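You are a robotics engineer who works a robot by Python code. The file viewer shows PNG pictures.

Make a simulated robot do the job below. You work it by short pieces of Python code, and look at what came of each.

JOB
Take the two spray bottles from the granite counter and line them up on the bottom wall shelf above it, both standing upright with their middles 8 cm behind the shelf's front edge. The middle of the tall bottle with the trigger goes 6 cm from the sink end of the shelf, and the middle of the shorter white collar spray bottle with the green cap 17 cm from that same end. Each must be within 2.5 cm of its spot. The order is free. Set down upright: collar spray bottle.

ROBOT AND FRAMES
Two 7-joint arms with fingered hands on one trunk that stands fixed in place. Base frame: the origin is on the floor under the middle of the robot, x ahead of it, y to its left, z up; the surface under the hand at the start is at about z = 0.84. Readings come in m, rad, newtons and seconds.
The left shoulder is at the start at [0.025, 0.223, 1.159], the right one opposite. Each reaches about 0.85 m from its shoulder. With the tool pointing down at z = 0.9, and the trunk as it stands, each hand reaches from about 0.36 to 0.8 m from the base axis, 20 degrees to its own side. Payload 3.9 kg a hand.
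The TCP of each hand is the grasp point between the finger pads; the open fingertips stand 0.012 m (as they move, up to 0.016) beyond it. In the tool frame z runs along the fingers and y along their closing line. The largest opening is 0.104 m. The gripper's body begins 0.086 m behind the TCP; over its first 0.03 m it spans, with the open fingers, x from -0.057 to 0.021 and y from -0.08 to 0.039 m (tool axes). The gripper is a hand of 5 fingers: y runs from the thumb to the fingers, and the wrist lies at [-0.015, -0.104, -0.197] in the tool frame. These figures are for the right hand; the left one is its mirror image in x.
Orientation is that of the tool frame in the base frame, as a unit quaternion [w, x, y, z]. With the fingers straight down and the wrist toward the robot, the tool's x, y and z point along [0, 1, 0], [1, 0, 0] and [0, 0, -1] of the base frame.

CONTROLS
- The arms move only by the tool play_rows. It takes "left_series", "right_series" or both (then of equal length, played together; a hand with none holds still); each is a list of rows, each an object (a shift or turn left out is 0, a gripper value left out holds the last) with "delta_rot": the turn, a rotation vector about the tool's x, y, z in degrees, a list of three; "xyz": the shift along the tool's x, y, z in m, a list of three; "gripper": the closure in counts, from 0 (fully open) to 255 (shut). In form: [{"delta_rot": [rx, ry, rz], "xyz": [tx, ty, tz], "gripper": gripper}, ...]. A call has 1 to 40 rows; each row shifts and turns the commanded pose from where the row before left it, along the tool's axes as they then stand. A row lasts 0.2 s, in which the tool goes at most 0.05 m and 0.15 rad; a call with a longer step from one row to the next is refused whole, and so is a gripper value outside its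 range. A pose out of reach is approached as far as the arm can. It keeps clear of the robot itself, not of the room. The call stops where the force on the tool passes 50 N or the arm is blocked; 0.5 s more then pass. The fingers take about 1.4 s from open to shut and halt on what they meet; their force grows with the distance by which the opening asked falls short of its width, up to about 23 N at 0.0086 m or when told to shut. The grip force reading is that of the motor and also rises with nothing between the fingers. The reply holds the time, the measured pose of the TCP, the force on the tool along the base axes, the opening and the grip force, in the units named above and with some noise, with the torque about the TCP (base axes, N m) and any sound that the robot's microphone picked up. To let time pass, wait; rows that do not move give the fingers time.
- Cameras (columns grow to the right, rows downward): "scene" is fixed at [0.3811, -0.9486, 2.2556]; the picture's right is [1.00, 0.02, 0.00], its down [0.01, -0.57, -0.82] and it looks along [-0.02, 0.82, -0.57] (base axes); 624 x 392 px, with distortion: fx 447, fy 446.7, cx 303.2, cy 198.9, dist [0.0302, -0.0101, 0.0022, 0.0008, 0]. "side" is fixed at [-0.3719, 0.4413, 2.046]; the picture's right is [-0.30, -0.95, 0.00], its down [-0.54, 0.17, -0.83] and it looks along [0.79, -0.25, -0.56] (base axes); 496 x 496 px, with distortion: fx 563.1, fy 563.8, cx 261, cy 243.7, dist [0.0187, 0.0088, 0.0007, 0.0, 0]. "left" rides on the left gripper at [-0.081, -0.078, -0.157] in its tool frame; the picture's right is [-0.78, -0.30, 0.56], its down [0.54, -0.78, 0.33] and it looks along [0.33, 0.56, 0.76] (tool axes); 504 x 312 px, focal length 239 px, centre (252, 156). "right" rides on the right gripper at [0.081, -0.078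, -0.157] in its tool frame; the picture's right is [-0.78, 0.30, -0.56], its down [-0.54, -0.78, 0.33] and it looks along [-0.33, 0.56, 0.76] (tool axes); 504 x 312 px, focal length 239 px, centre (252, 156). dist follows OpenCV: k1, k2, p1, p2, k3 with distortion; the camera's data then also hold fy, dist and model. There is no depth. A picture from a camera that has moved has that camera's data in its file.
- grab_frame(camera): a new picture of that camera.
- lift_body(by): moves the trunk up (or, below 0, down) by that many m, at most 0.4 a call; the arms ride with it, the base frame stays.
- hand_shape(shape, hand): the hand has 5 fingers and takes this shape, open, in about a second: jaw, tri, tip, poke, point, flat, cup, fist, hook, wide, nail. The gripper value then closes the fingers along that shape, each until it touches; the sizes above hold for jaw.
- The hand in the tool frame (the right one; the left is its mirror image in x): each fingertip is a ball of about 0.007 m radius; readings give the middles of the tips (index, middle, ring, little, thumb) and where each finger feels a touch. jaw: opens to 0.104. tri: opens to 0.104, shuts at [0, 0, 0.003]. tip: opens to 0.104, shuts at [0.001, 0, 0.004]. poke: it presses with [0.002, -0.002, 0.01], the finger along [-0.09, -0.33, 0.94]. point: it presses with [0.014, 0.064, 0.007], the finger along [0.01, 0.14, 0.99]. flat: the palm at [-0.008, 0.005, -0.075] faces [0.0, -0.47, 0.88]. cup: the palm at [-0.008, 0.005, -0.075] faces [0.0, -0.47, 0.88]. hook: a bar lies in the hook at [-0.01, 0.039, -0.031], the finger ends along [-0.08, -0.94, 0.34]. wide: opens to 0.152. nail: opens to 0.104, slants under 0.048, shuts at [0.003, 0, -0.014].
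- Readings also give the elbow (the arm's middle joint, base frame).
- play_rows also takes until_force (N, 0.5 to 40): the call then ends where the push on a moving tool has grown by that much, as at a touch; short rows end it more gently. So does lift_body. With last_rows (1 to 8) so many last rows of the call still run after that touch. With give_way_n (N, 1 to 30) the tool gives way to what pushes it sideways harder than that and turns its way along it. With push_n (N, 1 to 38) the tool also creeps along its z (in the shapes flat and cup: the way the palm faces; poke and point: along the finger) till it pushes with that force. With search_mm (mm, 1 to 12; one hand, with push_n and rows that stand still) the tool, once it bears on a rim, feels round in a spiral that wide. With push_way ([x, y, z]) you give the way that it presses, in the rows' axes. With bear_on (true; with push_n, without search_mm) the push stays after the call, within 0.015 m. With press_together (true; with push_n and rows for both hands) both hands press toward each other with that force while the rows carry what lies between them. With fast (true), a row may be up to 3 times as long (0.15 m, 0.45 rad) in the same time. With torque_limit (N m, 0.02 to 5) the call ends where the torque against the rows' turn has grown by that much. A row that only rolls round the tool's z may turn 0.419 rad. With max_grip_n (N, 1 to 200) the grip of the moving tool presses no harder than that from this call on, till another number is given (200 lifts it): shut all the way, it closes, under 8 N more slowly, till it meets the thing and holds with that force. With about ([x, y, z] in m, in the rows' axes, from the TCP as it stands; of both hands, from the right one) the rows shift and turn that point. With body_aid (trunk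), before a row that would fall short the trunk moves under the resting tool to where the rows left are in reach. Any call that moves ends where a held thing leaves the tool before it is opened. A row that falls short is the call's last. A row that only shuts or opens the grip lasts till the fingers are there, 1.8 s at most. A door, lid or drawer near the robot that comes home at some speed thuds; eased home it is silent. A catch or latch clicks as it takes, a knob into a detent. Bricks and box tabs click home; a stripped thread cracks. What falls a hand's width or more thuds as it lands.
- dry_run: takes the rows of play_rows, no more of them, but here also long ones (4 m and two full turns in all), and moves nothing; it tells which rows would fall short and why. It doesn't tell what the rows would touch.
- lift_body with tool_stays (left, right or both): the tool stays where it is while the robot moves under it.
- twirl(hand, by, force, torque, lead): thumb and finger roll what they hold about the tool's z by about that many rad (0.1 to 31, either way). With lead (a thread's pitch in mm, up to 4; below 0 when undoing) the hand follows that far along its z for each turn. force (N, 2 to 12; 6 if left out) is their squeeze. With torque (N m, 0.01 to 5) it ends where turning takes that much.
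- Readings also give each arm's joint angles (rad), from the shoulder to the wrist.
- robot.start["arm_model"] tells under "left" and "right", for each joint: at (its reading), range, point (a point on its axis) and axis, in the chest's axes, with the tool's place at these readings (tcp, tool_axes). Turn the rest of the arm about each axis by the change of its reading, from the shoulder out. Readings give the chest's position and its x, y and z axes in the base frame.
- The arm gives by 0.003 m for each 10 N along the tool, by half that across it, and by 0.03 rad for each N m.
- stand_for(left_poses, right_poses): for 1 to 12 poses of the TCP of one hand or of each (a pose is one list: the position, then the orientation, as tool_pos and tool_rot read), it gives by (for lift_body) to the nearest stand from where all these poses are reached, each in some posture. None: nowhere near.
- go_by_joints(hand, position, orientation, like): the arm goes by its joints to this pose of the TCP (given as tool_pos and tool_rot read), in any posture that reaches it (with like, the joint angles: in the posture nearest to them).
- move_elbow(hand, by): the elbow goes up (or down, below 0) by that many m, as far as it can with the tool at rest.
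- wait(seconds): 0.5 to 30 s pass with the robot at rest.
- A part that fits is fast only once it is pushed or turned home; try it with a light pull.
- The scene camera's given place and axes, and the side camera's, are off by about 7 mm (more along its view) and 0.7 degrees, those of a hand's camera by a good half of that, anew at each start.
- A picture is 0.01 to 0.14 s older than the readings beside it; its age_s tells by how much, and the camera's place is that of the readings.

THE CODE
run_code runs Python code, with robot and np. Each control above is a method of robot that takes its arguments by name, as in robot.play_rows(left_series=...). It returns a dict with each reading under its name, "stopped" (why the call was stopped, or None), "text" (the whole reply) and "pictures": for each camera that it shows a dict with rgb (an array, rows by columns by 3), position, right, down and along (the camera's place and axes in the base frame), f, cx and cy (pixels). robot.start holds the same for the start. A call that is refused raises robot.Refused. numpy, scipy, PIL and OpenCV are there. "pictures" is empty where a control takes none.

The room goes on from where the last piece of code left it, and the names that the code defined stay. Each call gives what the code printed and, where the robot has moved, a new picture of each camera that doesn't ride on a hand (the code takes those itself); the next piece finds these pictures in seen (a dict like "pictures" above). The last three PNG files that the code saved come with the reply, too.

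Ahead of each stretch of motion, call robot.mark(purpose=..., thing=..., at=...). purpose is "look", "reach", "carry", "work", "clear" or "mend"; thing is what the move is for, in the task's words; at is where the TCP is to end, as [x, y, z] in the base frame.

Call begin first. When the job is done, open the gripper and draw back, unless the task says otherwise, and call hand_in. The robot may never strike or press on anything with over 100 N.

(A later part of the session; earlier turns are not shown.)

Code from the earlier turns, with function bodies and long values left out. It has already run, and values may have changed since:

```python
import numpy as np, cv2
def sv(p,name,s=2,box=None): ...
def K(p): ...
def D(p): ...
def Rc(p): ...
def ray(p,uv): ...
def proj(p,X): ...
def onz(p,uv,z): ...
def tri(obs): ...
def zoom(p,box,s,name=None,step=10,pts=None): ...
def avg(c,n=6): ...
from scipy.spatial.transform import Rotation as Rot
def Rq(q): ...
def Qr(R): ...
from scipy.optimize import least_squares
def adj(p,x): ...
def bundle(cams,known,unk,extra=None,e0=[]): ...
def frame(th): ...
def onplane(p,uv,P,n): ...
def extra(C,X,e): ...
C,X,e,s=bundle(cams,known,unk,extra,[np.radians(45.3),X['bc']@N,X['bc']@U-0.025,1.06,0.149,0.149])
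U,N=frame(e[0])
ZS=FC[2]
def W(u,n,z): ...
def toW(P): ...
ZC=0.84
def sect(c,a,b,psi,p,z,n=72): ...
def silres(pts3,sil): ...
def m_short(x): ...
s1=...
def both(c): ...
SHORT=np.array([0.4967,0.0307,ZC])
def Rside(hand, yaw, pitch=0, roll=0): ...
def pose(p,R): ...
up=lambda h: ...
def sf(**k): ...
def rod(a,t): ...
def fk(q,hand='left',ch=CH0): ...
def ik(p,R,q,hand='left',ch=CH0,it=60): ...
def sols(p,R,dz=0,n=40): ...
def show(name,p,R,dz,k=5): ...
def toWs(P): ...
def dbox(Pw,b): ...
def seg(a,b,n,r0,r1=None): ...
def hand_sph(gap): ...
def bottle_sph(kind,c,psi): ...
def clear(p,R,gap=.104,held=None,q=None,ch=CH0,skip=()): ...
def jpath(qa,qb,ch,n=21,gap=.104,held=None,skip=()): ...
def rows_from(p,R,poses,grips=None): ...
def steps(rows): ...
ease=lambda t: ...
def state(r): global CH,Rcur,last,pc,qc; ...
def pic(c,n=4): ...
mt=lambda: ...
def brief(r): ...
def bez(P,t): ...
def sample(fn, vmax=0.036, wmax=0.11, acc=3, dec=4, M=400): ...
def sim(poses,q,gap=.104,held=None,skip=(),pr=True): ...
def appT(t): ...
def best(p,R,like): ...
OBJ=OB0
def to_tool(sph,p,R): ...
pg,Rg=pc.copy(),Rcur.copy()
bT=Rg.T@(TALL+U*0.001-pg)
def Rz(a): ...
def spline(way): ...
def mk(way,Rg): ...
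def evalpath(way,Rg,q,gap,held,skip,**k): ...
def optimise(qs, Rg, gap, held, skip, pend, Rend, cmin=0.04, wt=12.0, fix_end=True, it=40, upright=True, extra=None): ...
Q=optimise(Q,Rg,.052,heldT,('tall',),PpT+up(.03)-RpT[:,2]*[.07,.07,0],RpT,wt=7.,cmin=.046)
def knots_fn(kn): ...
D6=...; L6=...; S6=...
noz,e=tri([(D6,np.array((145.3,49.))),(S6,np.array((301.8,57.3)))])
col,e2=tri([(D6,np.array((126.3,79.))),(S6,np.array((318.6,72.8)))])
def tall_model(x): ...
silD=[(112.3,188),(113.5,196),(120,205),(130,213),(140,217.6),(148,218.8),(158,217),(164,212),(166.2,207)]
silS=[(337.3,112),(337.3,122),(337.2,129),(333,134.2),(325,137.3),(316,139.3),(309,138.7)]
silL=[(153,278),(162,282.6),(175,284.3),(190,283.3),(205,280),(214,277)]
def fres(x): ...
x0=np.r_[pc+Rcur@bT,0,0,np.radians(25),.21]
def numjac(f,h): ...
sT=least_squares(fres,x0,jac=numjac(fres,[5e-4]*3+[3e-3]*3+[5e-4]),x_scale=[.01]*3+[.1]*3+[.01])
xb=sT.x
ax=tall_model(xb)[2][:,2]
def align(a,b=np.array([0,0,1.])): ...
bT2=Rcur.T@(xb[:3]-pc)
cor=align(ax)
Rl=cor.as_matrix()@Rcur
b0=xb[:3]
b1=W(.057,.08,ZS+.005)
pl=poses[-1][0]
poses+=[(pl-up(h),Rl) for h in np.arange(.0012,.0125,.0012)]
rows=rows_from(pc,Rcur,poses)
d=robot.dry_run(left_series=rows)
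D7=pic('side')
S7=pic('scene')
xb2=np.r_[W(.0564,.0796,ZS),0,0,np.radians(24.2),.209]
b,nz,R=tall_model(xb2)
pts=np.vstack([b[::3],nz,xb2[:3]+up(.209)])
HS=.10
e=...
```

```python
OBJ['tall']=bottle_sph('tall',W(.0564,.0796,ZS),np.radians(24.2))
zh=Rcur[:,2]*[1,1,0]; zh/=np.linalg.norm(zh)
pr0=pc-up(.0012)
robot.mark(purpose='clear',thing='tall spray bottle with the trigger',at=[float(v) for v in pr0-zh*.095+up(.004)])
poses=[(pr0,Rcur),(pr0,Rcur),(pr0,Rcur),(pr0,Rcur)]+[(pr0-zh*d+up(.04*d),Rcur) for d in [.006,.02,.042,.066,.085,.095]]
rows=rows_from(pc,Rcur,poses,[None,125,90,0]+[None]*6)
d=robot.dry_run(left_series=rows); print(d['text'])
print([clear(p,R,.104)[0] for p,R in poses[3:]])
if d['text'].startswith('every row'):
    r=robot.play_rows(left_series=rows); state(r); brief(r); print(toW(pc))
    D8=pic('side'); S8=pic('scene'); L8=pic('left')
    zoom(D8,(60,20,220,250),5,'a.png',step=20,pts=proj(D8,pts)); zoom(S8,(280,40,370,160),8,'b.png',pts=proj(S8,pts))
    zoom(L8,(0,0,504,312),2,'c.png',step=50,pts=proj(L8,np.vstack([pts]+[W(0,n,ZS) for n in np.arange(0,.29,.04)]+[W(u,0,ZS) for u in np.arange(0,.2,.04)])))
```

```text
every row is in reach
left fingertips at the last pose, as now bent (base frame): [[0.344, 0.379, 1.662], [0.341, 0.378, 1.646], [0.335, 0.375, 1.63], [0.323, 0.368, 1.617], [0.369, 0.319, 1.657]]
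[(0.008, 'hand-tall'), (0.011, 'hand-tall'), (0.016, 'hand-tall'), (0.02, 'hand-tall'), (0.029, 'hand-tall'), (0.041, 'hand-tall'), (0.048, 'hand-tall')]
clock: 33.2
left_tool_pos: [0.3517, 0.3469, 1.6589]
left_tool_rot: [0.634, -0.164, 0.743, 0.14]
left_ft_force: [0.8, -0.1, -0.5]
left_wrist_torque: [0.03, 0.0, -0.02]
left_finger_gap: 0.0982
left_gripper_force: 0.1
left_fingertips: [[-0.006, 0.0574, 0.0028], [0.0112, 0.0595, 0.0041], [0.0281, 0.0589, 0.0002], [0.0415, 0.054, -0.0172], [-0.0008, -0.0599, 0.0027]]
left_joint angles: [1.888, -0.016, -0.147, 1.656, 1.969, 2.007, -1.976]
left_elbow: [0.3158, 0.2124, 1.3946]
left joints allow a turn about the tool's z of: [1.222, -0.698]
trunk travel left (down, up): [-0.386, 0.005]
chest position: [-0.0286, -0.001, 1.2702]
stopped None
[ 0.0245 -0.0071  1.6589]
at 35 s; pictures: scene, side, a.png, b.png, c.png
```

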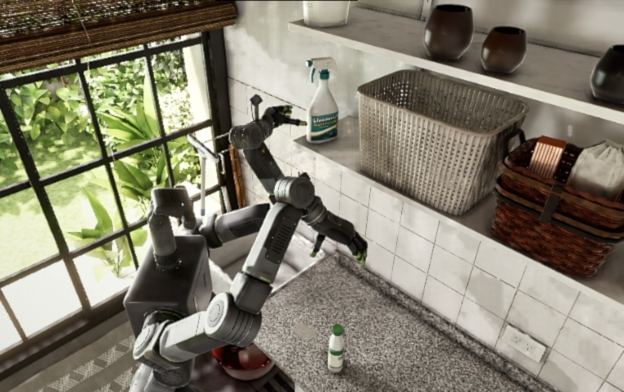

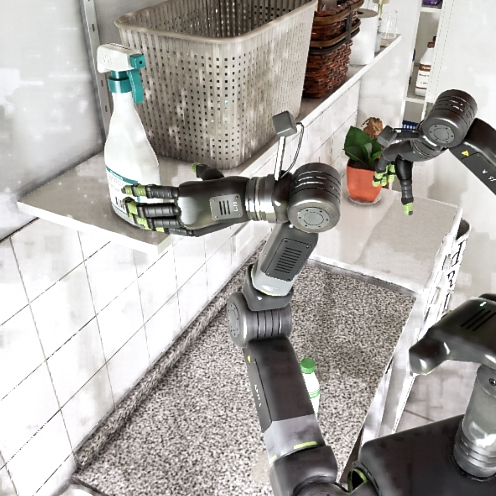

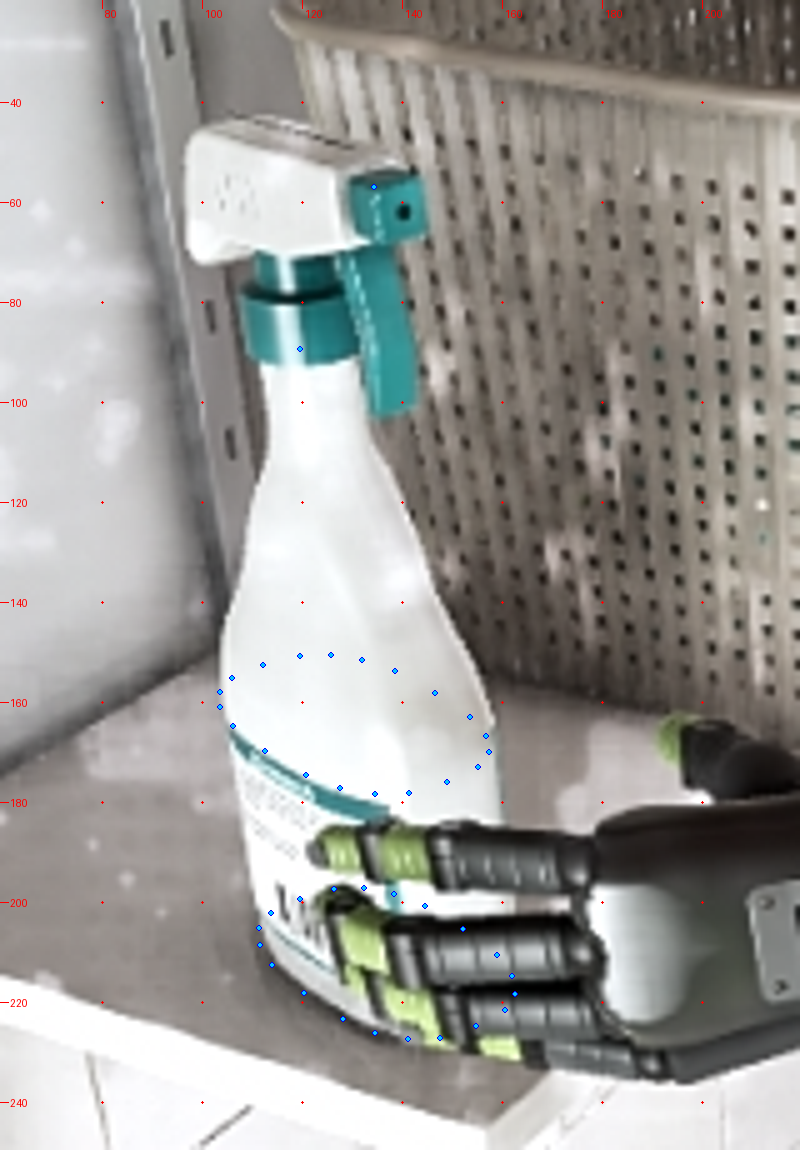

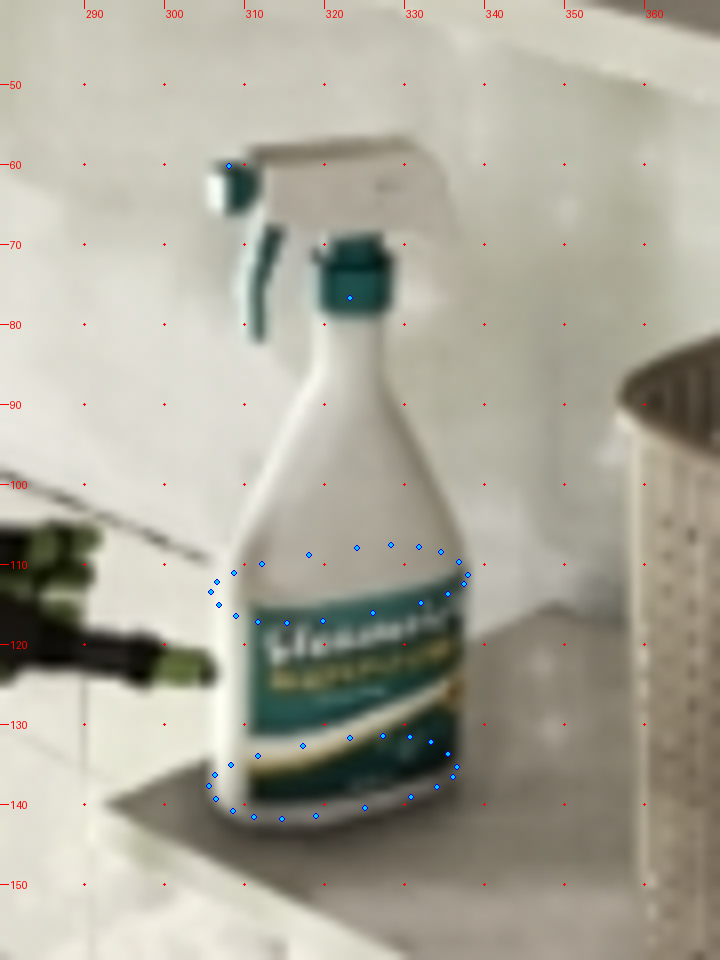

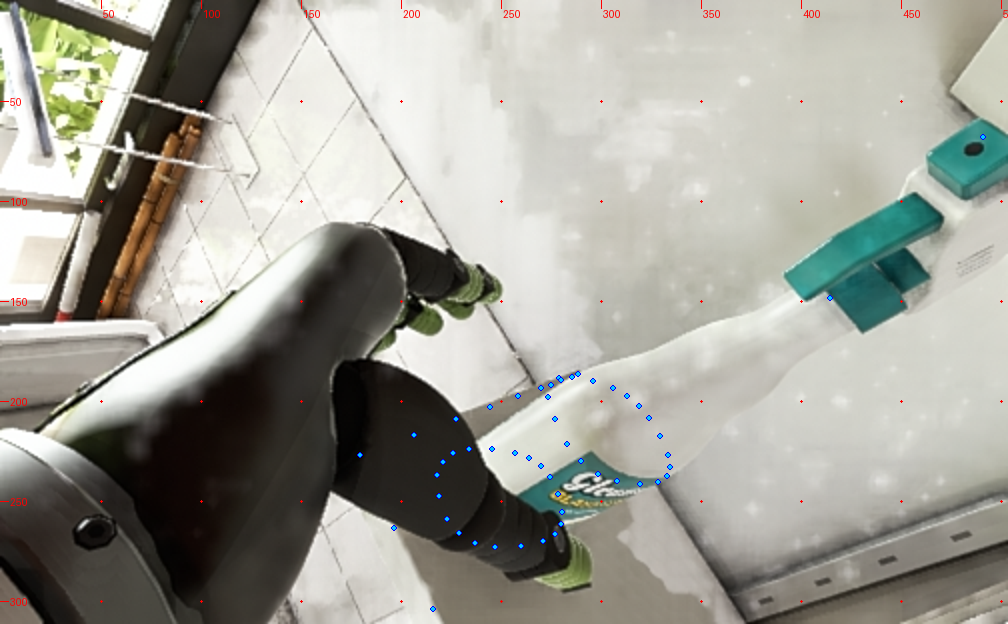

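```python
HS=.104; RgS=Rside('left',-93,2); PgS=SHORT+up(HS); zS=RgS[:,2]*[1,1,0]
preS=PgS-zS*.075+up(.015)
qS,e=ik(preS,RgS,[0.9,0.7,-1.6,1.5,0.9,0.6,1.7],ch=CH); print(qS,e)
init=[qc]+[q for q in Q[-2:2:-1]]; init+=[init[-1]+(qS-init[-1])*t for t in [.25,.5,.75,1]]
Q2=optimise(init,RgS,.104,None,(),preS,RgS,wt=1.2,cmin=.046,it=60)
kn=[(pc,Rcur)]+[fk(q,ch=CH)[:2] for q in Q2[1:-1]]+[(preS,RgS),(PgS-zS*.035+up(.002),RgS),(PgS,RgS)]
posesD=sample(knots_fn(kn),vmax=.042,wmax=.125,acc=3,dec=4); qe=sim(posesD,qc)
rowsD=rows_from(pc,Rcur,posesD); print(len(rowsD),steps(rowsD)); print(robot.dry_run(left_series=rowsD[:40])['text'])
```

```text
[ 1.0029  0.8064 -1.7527  1.3506  0.7825  0.6746  1.9227] 2.824420306903627e-06
[ 0.024 -0.008  1.658] yaw 25 tilt 7.0 [ 1.89 -0.02 -0.15  1.66  1.97  2.01 -1.98] 0.049
[ 0.054 -0.04   1.62 ] yaw 36 tilt 8.9 [ 1.62 -0.1  -0.29  1.84  1.71  1.82 -1.94] 0.044
[ 0.085 -0.065  1.568] yaw 36 tilt 12.7 [ 1.41 -0.15 -0.4   1.98  1.59  1.77 -1.86] 0.044
[ 0.118 -0.075  1.507] yaw 29 tilt 12.7 [ 1.2  -0.19 -0.49  2.12  1.6   1.78 -1.73] 0.051
[ 0.151 -0.078  1.442] yaw 18 tilt 10.9 [ 0.99 -0.18 -0.57  2.24  1.69  1.79 -1.58] 0.090
[ 0.183 -0.078  1.376] yaw 8 tilt 8.8 [ 0.8  -0.11 -0.64  2.33  1.84  1.79 -1.38] 0.150
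[ 0.211 -0.079  1.31 ] yaw -1 tilt 6.9 [ 0.65  0.05 -0.73  2.37  2.    1.79 -1.13] 0.118
[ 0.234 -0.08   1.246] yaw -9 tilt 5.8 [ 0.57  0.25 -0.85  2.36  2.15  1.76 -0.85] 0.107
[ 0.253 -0.081  1.185] yaw -16 tilt 6.3 [ 0.56  0.47 -1.02  2.31  2.25  1.68 -0.52] 0.123
[ 0.267 -0.081  1.129] yaw -26 tilt 8.5 [ 0.63  0.66 -1.25  2.21  2.26  1.54 -0.15] 0.091
[ 0.277 -0.08   1.079] yaw -38 tilt 11.9 [ 0.76  0.78 -1.52  2.06  2.16  1.36  0.26] 0.055
[ 0.285 -0.079  1.035] yaw -54 tilt 14.4 [ 0.94  0.82 -1.81  1.85  1.95  1.18  0.71] 0.046
[ 0.293 -0.076  0.995] yaw -73 tilt 11.9 [ 1.13  0.79 -2.08  1.6   1.65  1.04  1.2 ] 0.047
[ 0.3   -0.072  0.959] yaw -93 tilt 0.0 [ 1.33  0.68 -2.35  1.35  1.28  0.93  1.71] 0.050
[ 0.027 -0.01   1.657] [ 1.87 -0.01 -0.17  1.67  1.96  2.   -1.97] 0.000 [0.32 0.21 1.39] [(0.048, 'hand-tall'), (0.06, 'hand-shelf')]
[ 0.031 -0.015  1.652] [ 1.83 -0.01 -0.21  1.7   1.93  1.98 -1.96] 0.000 [0.32 0.21 1.37] [(0.05, 'hand-tall'), (0.057, 'hand-shelf')]
[ 0.038 -0.024  1.642] [ 1.77  0.   -0.29  1.75  1.88  1.96 -1.95] 0.000 [0.33 0.22 1.35] [(0.051, 'hand-shelf'), (0.053, 'hand-tall')]
[ 0.055 -0.041  1.619] [ 1.66  0.01 -0.39  1.84  1.8   1.94 -1.92] 0.000 [0.33 0.22 1.32] [(0.044, 'hand-shelf'), (0.061, 'hand-tall')]
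[ 0.075 -0.058  1.586] [ 1.55  0.01 -0.49  1.94  1.74  1.95 -1.88] 0.000 [0.34 0.21 1.28] [(0.04, 'hand-shelf'), (0.068, 'hand-tall')]
[ 0.095 -0.069  1.551] [ 1.44  0.   -0.56  2.01  1.69  1.97 -1.81] 0.000 [0.34 0.21 1.24] [(0.047, 'hand-shelf'), (0.077, 'hand-tall')]
[ 0.114 -0.074  1.515] [ 1.33 -0.01 -0.6   2.1   1.71  1.99 -1.73] 0.000 [0.33 0.21 1.21] [(0.05, 'hand-shelf'), (0.09, 'hand-tall')]
[ 0.133 -0.077  1.478] [ 1.22 -0.02 -0.64  2.18  1.74  2.   -1.64] 0.000 [0.32 0.2  1.17] [(0.064, 'hand-shelf'), (0.112, 'hand-tall')]
[ 0.152 -0.078  1.441] [ 1.1  -0.02 -0.67  2.24  1.79  2.   -1.53] 0.000 [0.31 0.2  1.14] [(0.091, 'hand-shelf'), (0.142, 'hand-tall')]
[ 0.17  -0.078  1.403] [ 0.98 -0.01 -0.7   2.3   1.86  1.98 -1.41] 0.000 [0.29 0.21 1.1 ] [(0.124, 'hand-shelf'), (0.148, 'hand-bracket')]
[ 0.188 -0.078  1.365] [ 0.86  0.02 -0.73  2.34  1.93  1.94 -1.29] 0.000 [0.27 0.22 1.07] [(0.157, 'hand-bracket'), (0.16, 'hand-shelf')]
[ 0.204 -0.079  1.327] [ 0.74  0.07 -0.76  2.36  2.    1.89 -1.16] 0.000 [0.24 0.23 1.04] [(0.139, 'arm-counter'), (0.178, 'hand-bracket')]
[ 0.22  -0.079  1.288] [ 0.63  0.13 -0.78  2.37  2.07  1.81 -1.03] 0.000 [0.21 0.25 1.02] [(0.115, 'arm-counter'), (0.207, 'hand-bracket')]
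[ 0.233 -0.08   1.249] [ 0.53  0.2  -0.8   2.36  2.12  1.72 -0.9 ] 0.000 [0.18 0.27 1.  ] [(0.098, 'arm-counter'), (0.208, 'hand-short')]
[ 0.246 -0.081  1.209] [ 0.43  0.29 -0.83  2.33  2.16  1.59 -0.75] 0.000 [0.16 0.3  0.99] [(0.088, 'arm-counter'), (0.168, 'hand-short')]
[ 0.257 -0.081  1.169] [ 0.36  0.39 -0.85  2.28  2.18  1.45 -0.58] 0.000 [0.13 0.33 0.99] [(0.086, 'arm-counter'), (0.128, 'hand-short')]
[ 0.266 -0.081  1.131] [ 0.29  0.49 -0.87  2.21  2.15  1.27 -0.37] 0.000 [0.11 0.36 0.99] [(0.092, 'arm-counter'), (0.093, 'hand-short')]
[ 0.273 -0.081  1.1  ] [ 0.26  0.57 -0.88  2.13  2.1   1.1  -0.16] 0.000 [0.1  0.39 1.  ] [(0.068, 'hand-short'), (0.1, 'arm-counter')]
[ 0.278 -0.08   1.075] [ 0.25  0.63 -0.89  2.04  2.01  0.94  0.05] 0.000 [0.09 0.4  1.01] [(0.053, 'hand-short'), (0.109, 'arm-counter')]
[ 0.281 -0.08   1.055] [ 0.25  0.68 -0.9   1.95  1.88  0.8   0.27] 0.000 [0.09 0.42 1.02] [(0.046, 'hand-short'), (0.105, 'arm-counter')]
[ 0.285 -0.079  1.037] [ 0.27  0.72 -0.92  1.86  1.71  0.69  0.52] 0.000 [0.09 0.42 1.03] [(0.046, 'hand-short'), (0.084, 'arm-counter')]
[ 0.288 -0.078  1.021] [ 0.32  0.75 -0.97  1.77  1.51  0.6   0.79] 0.000 [0.1  0.43 1.04] [(0.046, 'hand-short'), (0.069, 'arm-counter')]
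[ 0.291 -0.077  1.007] [ 0.41  0.79 -1.06  1.68  1.3   0.57  1.08] 0.000 [0.12 0.44 1.05] [(0.047, 'hand-short'), (0.058, 'arm-counter')]
[ 0.293 -0.076  0.993] [ 0.53  0.81 -1.19  1.59  1.1   0.58  1.36] 0.000 [0.14 0.45 1.07] [(0.047, 'hand-short'), (0.051, 'arm-counter')]
[ 0.295 -0.075  0.983] [ 0.66  0.84 -1.33  1.52  0.95  0.59  1.58] 0.000 [0.16 0.45 1.09] [(0.048, 'hand-short'), (0.052, 'arm-counter')]
[ 0.296 -0.074  0.974] [ 0.79  0.84 -1.47  1.45  0.81  0.6   1.78] 0.000 [0.18 0.45 1.11] [(0.051, 'hand-short'), (0.058, 'arm-counter')]
[ 0.299 -0.073  0.963] [ 0.92  0.82 -1.61  1.37  0.68  0.63  1.97] 0.000 [0.2  0.45 1.13] [(0.05, 'hand-short'), (0.063, 'arm-counter')]
[ 0.318 -0.091  0.949] [ 0.9   0.76 -1.61  1.34  0.68  0.61  1.94] 0.000 [0.21 0.43 1.11] [(0.034, 'hand-short'), (0.05, 'arm-counter')]
[ 0.334 -0.11   0.945] [ 0.87  0.71 -1.58  1.35  0.71  0.56  1.89] 0.000 [0.21 0.42 1.1 ] [(0.025, 'hand-short'), (0.047, 'arm-counter')]
[ 0.345 -0.122  0.944] [ 0.86  0.68 -1.56  1.35  0.72  0.53  1.86] 0.000 [0.21 0.41 1.1 ] [(0.021, 'hand-short'), (0.046, 'arm-counter')]
[ 0.351 -0.128  0.944] [ 0.85  0.67 -1.55  1.35  0.73  0.51  1.84] 0.000 [0.21 0.41 1.09] [(0.019, 'hand-short'), (0.046, 'arm-counter')]
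31 (array([0.004, 0.008, 0.015, 0.034, 0.042, 0.042, 0.042, 0.042, 0.042, 0.042, 0.042, 0.042, 0.042, 0.042, 0.042, 0.042, 0.04 , 0.031, 0.025, 0.021, 0.018,
       0.016, 0.014, 0.014, 0.01 , 0.009, 0.012, 0.03 , 0.025, 0.017, 0.008]), array([0.03, 0.06, 0.09, 0.11, 0.07, 0.04, 0.11, 0.11, 0.11, 0.11, 0.1 , 0.09, 0.09, 0.08, 0.09, 0.1 , 0.12, 0.12, 0.12, 0.12, 0.12, 0.12, 0.12, 0.12, 0.12,
       0.12, 0.12, 0.01, 0.  , 0.  , 0.  ]))
every row is in reach
left fingertips at the last pose, as now bent (base frame): [[0.553, 0.024, 0.949], [0.555, 0.024, 0.932], [0.555, 0.028, 0.915], [0.551, 0.046, 0.902], [0.436, 0.032, 0.943]]
at 37 s; pictures: scene, side
```

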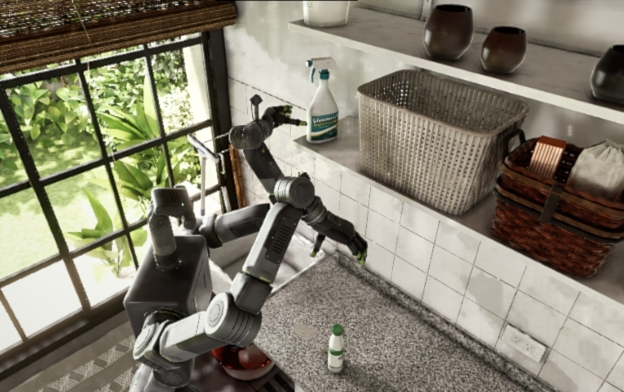

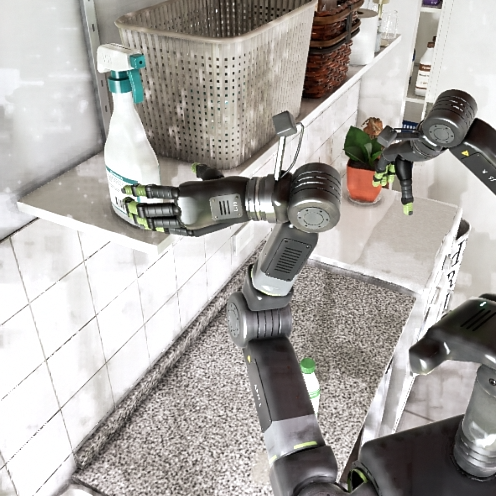

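```python
robot.mark(purpose='reach',thing='collar spray bottle',at=[float(v) for v in PgS])
r=robot.play_rows(left_series=rowsD); state(r); brief(r)
print('bottle centre in tool',Rcur.T@(SHORT+up(pc[2]-ZC)-pc))
L9=pic('left'); D9=pic('side'); S9=pic('scene')
ms=np.vstack([m_short(s1.x)[::3],X['cap']])
zoom(L9,(0,0,504,312),3,'a.png',step=50,pts=proj(L9,ms)); zoom(D9,(230,320,360,460),7,'b.png',pts=proj(D9,ms))
```

```text
clock: 44.1
left_tool_pos: [0.4956, 0.0304, 0.942]
left_tool_rot: [0.479, 0.521, 0.493, -0.507]
left_ft_force: [-0.2, 0.8, 0.3]
left_wrist_torque: [0.0, 0.0, -0.01]
left_finger_gap: 0.0982
left_gripper_force: 0.0
left_fingertips: [[-0.006, 0.0574, 0.0028], [0.0112, 0.0595, 0.0041], [0.0281, 0.0589, 0.0002], [0.0415, 0.054, -0.0172], [-0.0008, -0.0599, 0.0027]]
left_joint angles: [0.833, 0.665, -1.531, 1.349, 0.703, 0.518, 1.855]
left_elbow: [0.2108, 0.4102, 1.0907]
left joints allow a turn about the tool's z of: [1.047, -1.047]
trunk travel left (down, up): [-0.386, 0.005]
chest position: [-0.0288, 0.0008, 1.2712]
stopped None
bottle centre in tool [ 0.      0.0011 -0.0004]
at 45 s; pictures: scene, side, a.png, b.png
```

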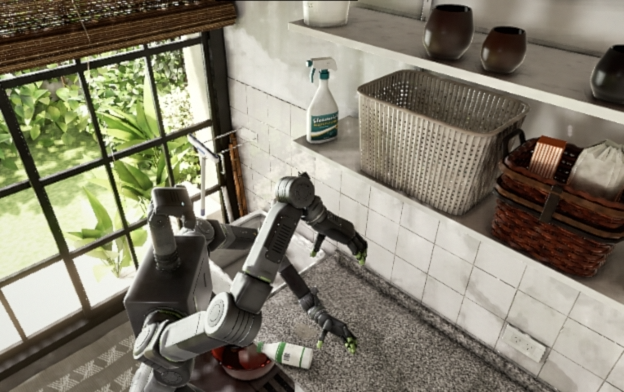

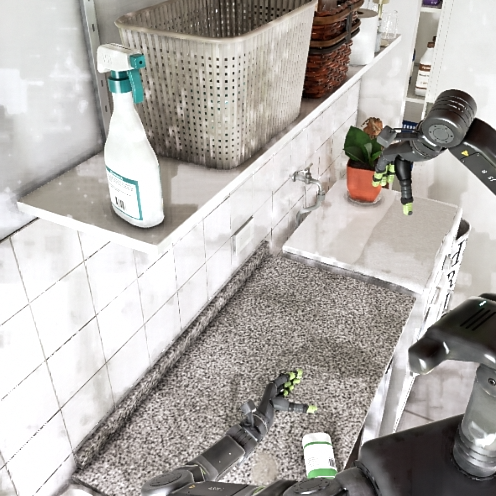

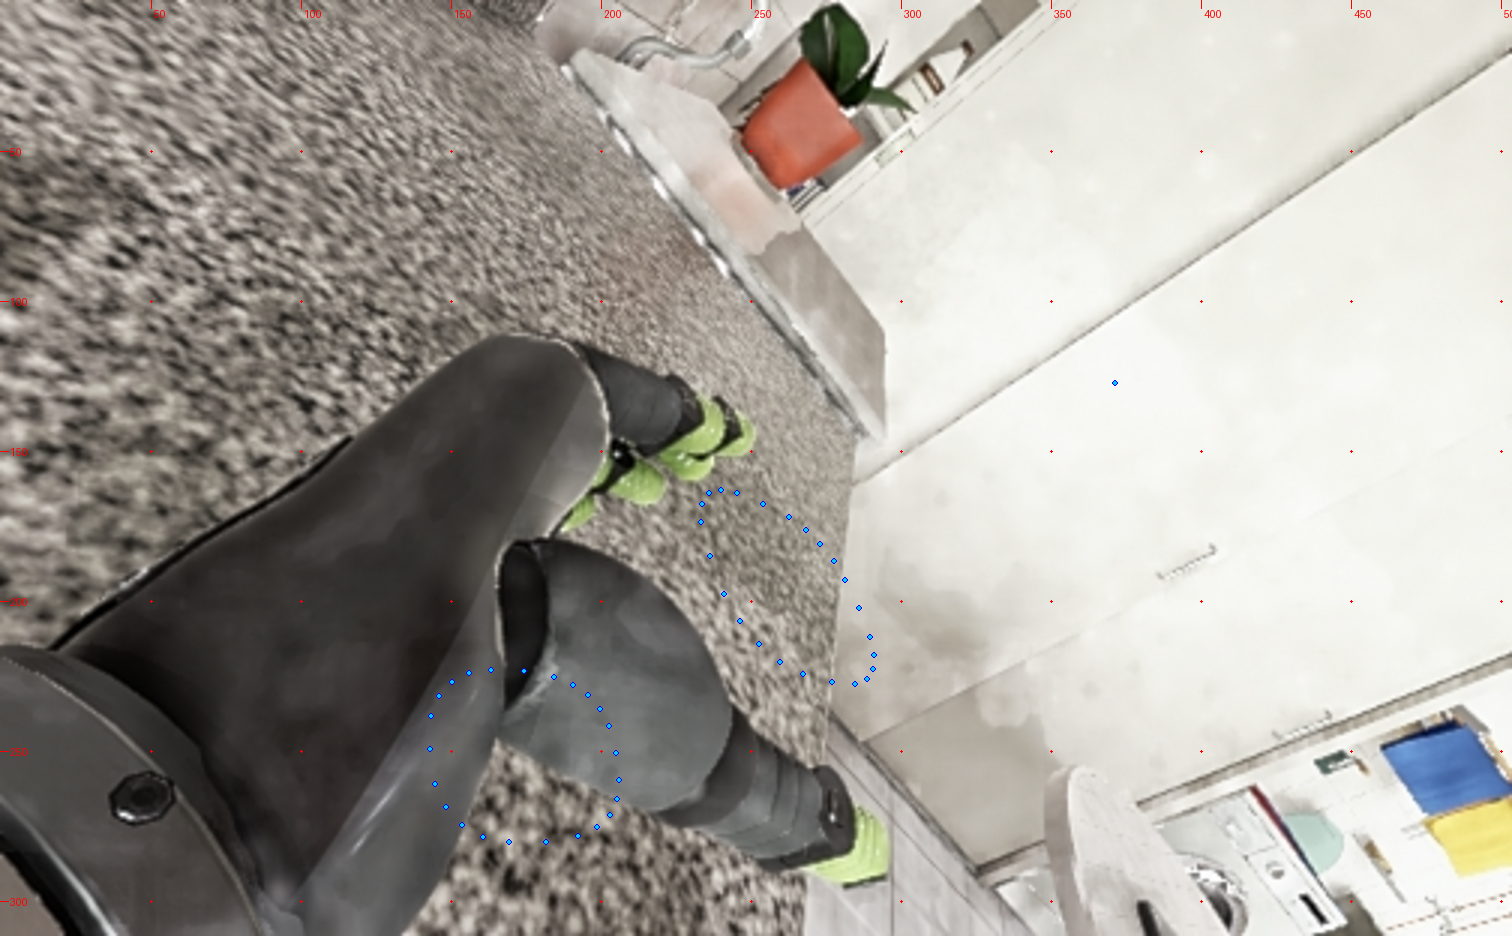

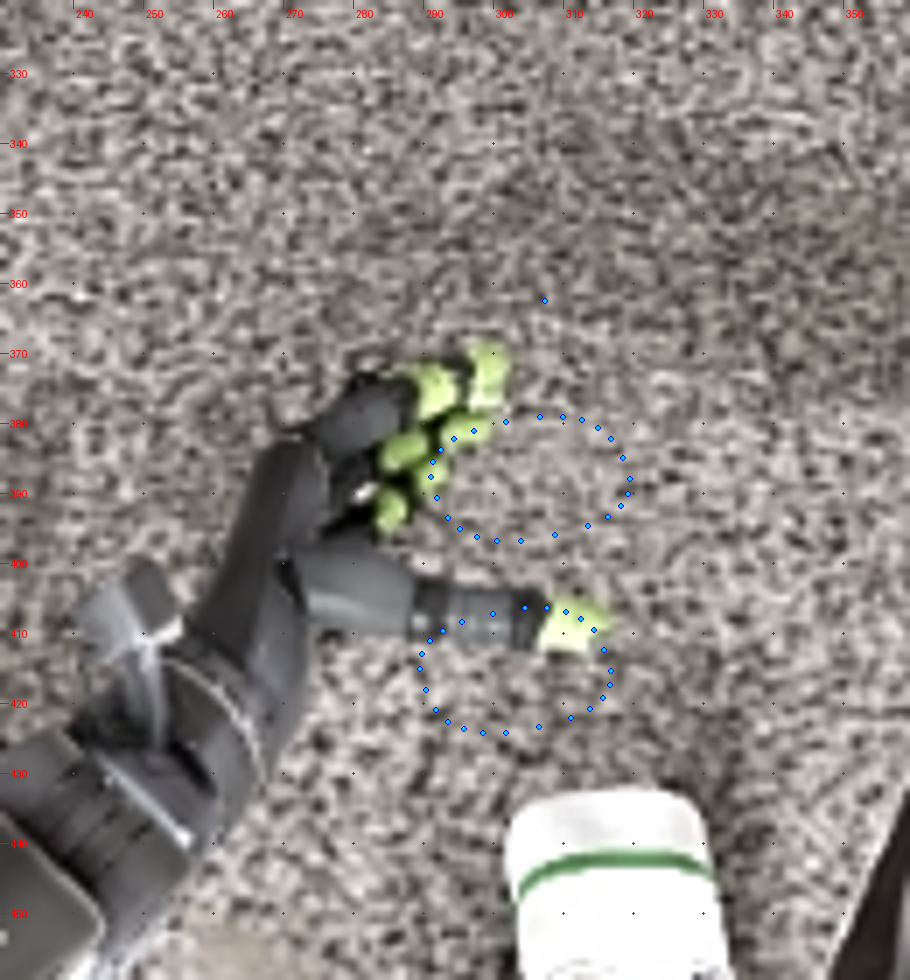

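```python
print(last['text'])
D10=pic('side',6); S10=pic('scene',6); R10=pic('right',6)
edge=[W(u,-.268,ZC) for u in np.arange(0,.5,.05)]
zoom(S10,(235,315,335,385),12,'a.png',pts=proj(S10,edge)); zoom(D10,(270,410,370,496),10,'b.png',pts=proj(D10,edge)); zoom(R10,(0,100,250,312),5,'c.png',step=20,pts=proj(R10,edge))
```

```text
clock: 44.1
left_tool_pos: [0.4956, 0.0304, 0.942]
left_tool_rot: [0.479, 0.521, 0.493, -0.507]
left_ft_force: [-0.2, 0.8, 0.3]
left_wrist_torque: [0.0, 0.0, -0.01]
left_finger_gap: 0.0982
left_gripper_force: 0.0
left_shape: jaw
left_fingertips: [[-0.006, 0.0574, 0.0028], [0.0112, 0.0595, 0.0041], [0.0281, 0.0589, 0.0002], [0.0415, 0.054, -0.0172], [-0.0008, -0.0599, 0.0027]]
left_joint angles: [0.833, 0.665, -1.531, 1.349, 0.703, 0.518, 1.855]
left_elbow: [0.2108, 0.4102, 1.0907]
right_tool_pos: [0.4653, -0.1079, 1.4953]
right_tool_rot: [-0.001, 0.708, 0.706, -0.001]
right_ft_force: [0.2, 1.0, 0.0]
right_wrist_torque: [-0.03, -0.01, -0.01]
right_finger_gap: 0.1035
right_gripper_force: 0.0
right_shape: jaw
right_fingertips: [[0.0064, 0.0577, 0.0031], [-0.0107, 0.059, 0.0036], [-0.029, 0.0588, 0.0005], [-0.0433, 0.0569, -0.0187], [-0.0004, -0.0593, 0.002]]
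right_joint angles: [2.34, 0.344, -1.356, 1.115, -1.578, 1.852, -2.358]
right_elbow: [0.232, -0.3187, 1.4963]
left joints allow a turn about the tool's z of: [1.047, -1.047]
trunk travel left (down, up): [-0.386, 0.005]
chest position: [-0.0288, 0.0008, 1.2712]
chest axes: [[1.0, 0.0, -0.0018], [0.0, 1.0, -0.0005], [0.0018, 0.0005, 1.0]]
at 49 s; pictures: a.png, b.png, c.png
```

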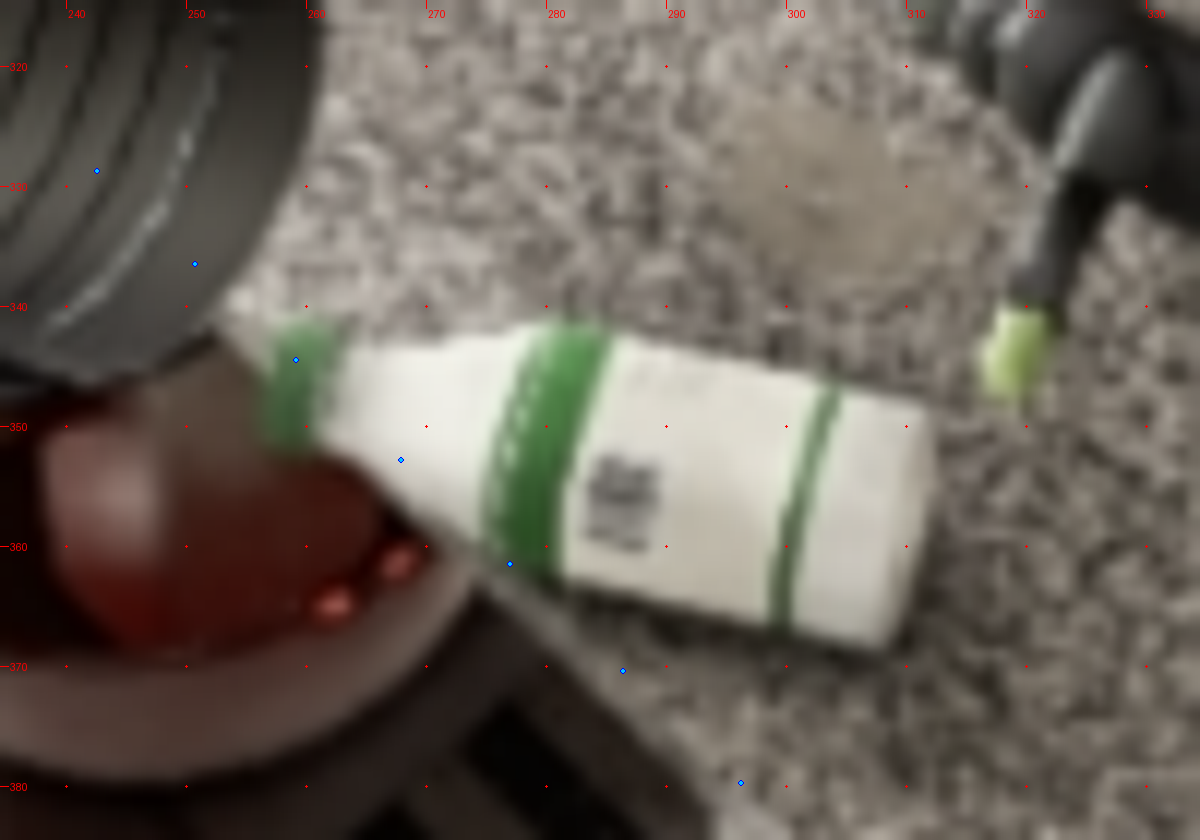

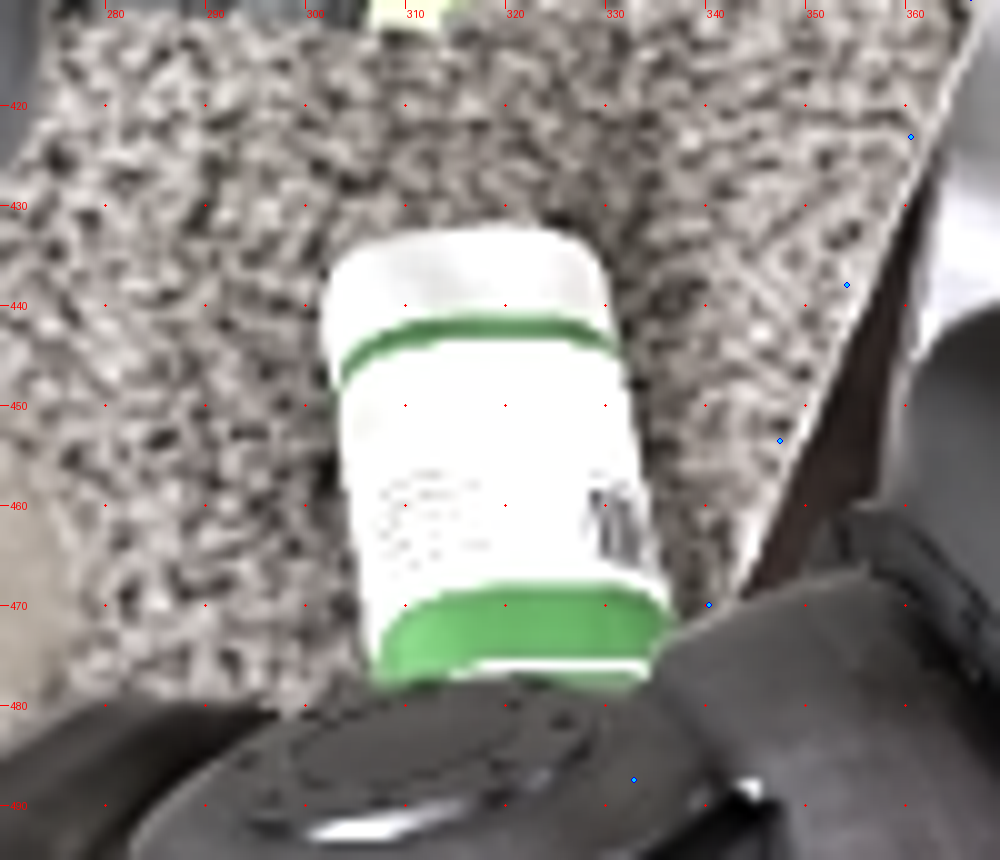

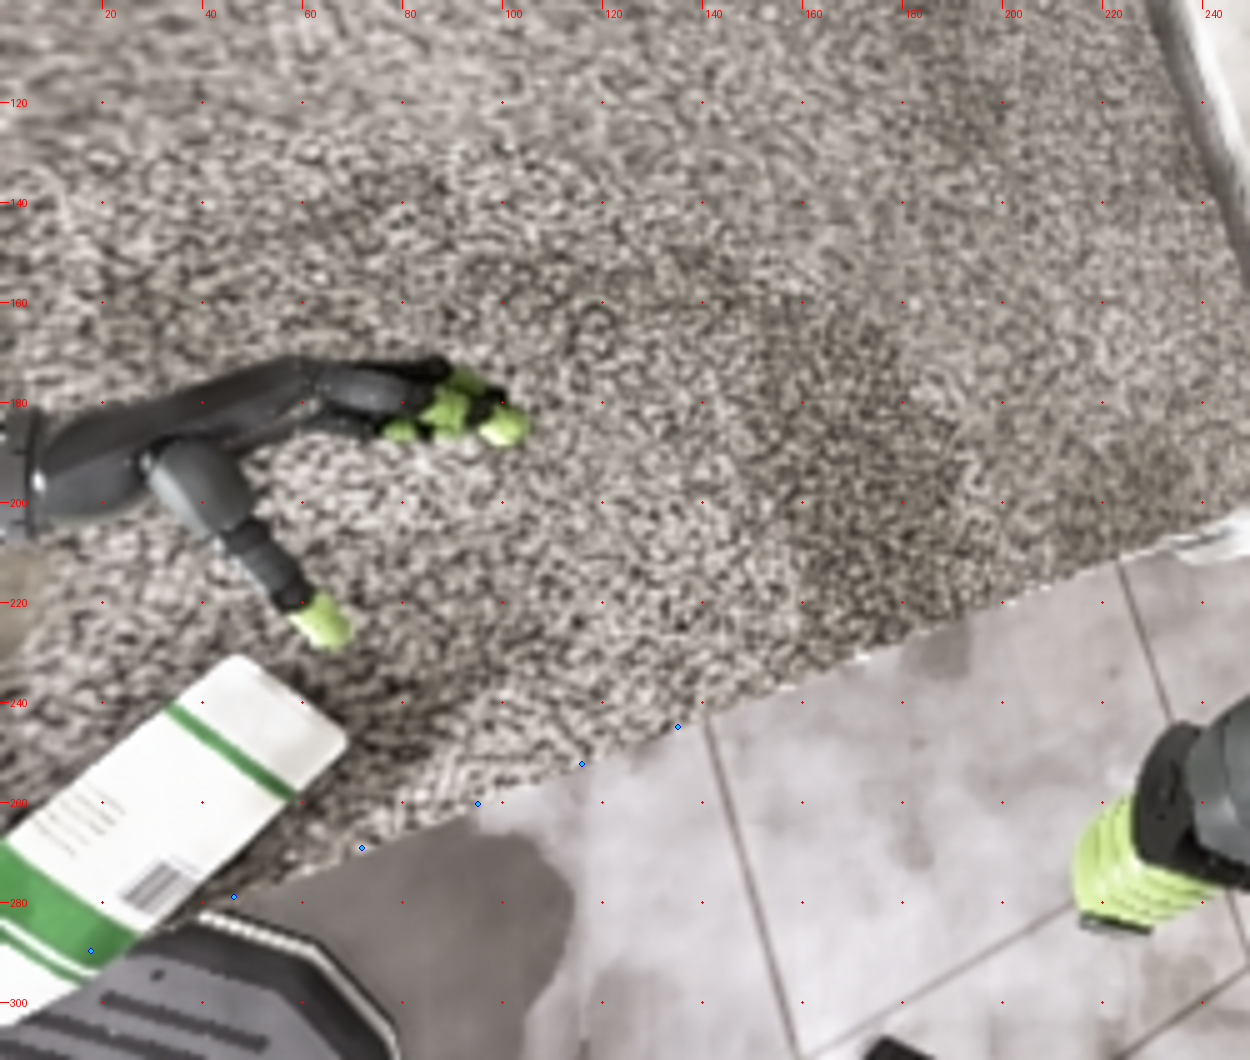

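```python
D11=pic('side',6); S11=pic('scene',6); R11=pic('right',6)
def gc(p,box):
    a=p['rgb'][box[1]:box[3],box[0]:box[2]].astype(float); m=np.clip(a[...,1]-(a[...,0]+a[...,2])/2-20,0,None); yy,xx=np.mgrid[box[1]:box[3],box[0]:box[2]]
    return np.round([(m*xx).sum()/m.sum(),(m*yy).sum()/m.sum()],2)
print([gc(p,(300,436,340,480)) for p in (D9,D10,D11)],[gc(p,(0,235,70,300)) for p in (R10,R11)])
cD_,cS_,cR_=D10,S10,R10
sil_l=[(cS_,[(286,342.3),(295,344.6),(303,346.6),(310,348.3),(312.3,353),(311.3,361),(308.5,368),(300,367),(290,365),(282,363.2)]),
(cD_,[(301.6,440),(304,435),(311,432.5),(320,431.8),(327,433),(329.7,437),(332.3,449),(335,463),(303.3,450),(305.5,466)]),
(cR_,[(2,267),(18,253.7),(33,240.7),(44,231.3),(49,231),(58,238),(68,246),(67.5,250),(59,258.5),(43,273.5)])]
def lying(x,h0=.003,h1=.115):
    # x: base centre xyz, heading of the axis, roll, pitch
    c=np.array([np.cos(x[3])*np.cos(x[5]),np.sin(x[3])*np.cos(x[5]),np.sin(x[5])]); a=np.array([-np.sin(x[3]),np.cos(x[3]),0]); a=Rot.from_rotvec(c*x[4]).apply(a)
    R=np.c_[a,np.cross(c,a),c]; b=np.vstack([sect([0,0],.035,.0265,0,2.62,h,60) for h in [h0,h1]])
    return x[:3]+b@R.T,R
def fl(x):
    b,R=lying(x); r=[]
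    for p,sil in sil_l:
        h=cv2.convexHull(proj(p,b).astype(np.float32)); r+=[cv2.pointPolygonTest(h,(float(u),float(v)),True) for u,v in sil]
    r+=list(proj(cS_,x[:3]+R[:,2]*.19)[0]-(259.7,347)); r+=[(x[2]-ZC-.0265)/.001,x[5]/.01]
    return np.array(r)
sL=least_squares(fl,[.42,.03,.8665,np.radians(165),0,0],jac=numjac(fl,[5e-4]*3+[3e-3]*3),x_scale=[.01]*3+[.1]*3); xl=sL.x
print(xl[:3],np.degrees(xl[3:]),np.round(sL.fun,1)); bl,Rl_=lying(xl); print('h .08',toW(xl[:3]+Rl_[:,2]*.08),'cap',toW(xl[:3]+Rl_[:,2]*.2))
pts=np.vstack([bl[::3],[xl[:3]+Rl_[:,2]*h for h in (.19,.2)]])
zoom(S11,(235,315,335,385),10,'a.png',pts=proj(S11,pts)); zoom(D11,(270,410,370,496),8,'b.png',pts=proj(D11,pts)); zoom(R11,(0,200,120,312),7,'c.png',step=20,pts=proj(R11,pts))
```

```text
[array([320.56, 469.4 ]), array([320.57, 469.4 ]), array([320.55, 469.4 ])] [array([ 14.18, 278.11]), array([ 14.25, 278.05])]
[0.4129 0.0328 0.8657] [166.43    -3.1238   0.0179] [-0.4 -0.1  0.1  0.2 -0.1 -0.6  0.1  0.2 -0.1 -0.1  0.2  0.8  1.   0.8  0.8  0.4  0.4  0.6  0.3 -0.1  0.6  0.5  0.  -0.3 -1.  -0.7 -0.4  0.3 -0.1 -0.3  0.4
  0.4 -0.8  0. ]
h .08 [ 0.2216 -0.2277  0.8657] cap [ 0.1192 -0.2902  0.8657]
at 53 s; pictures: a.png, b.png, c.png
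```

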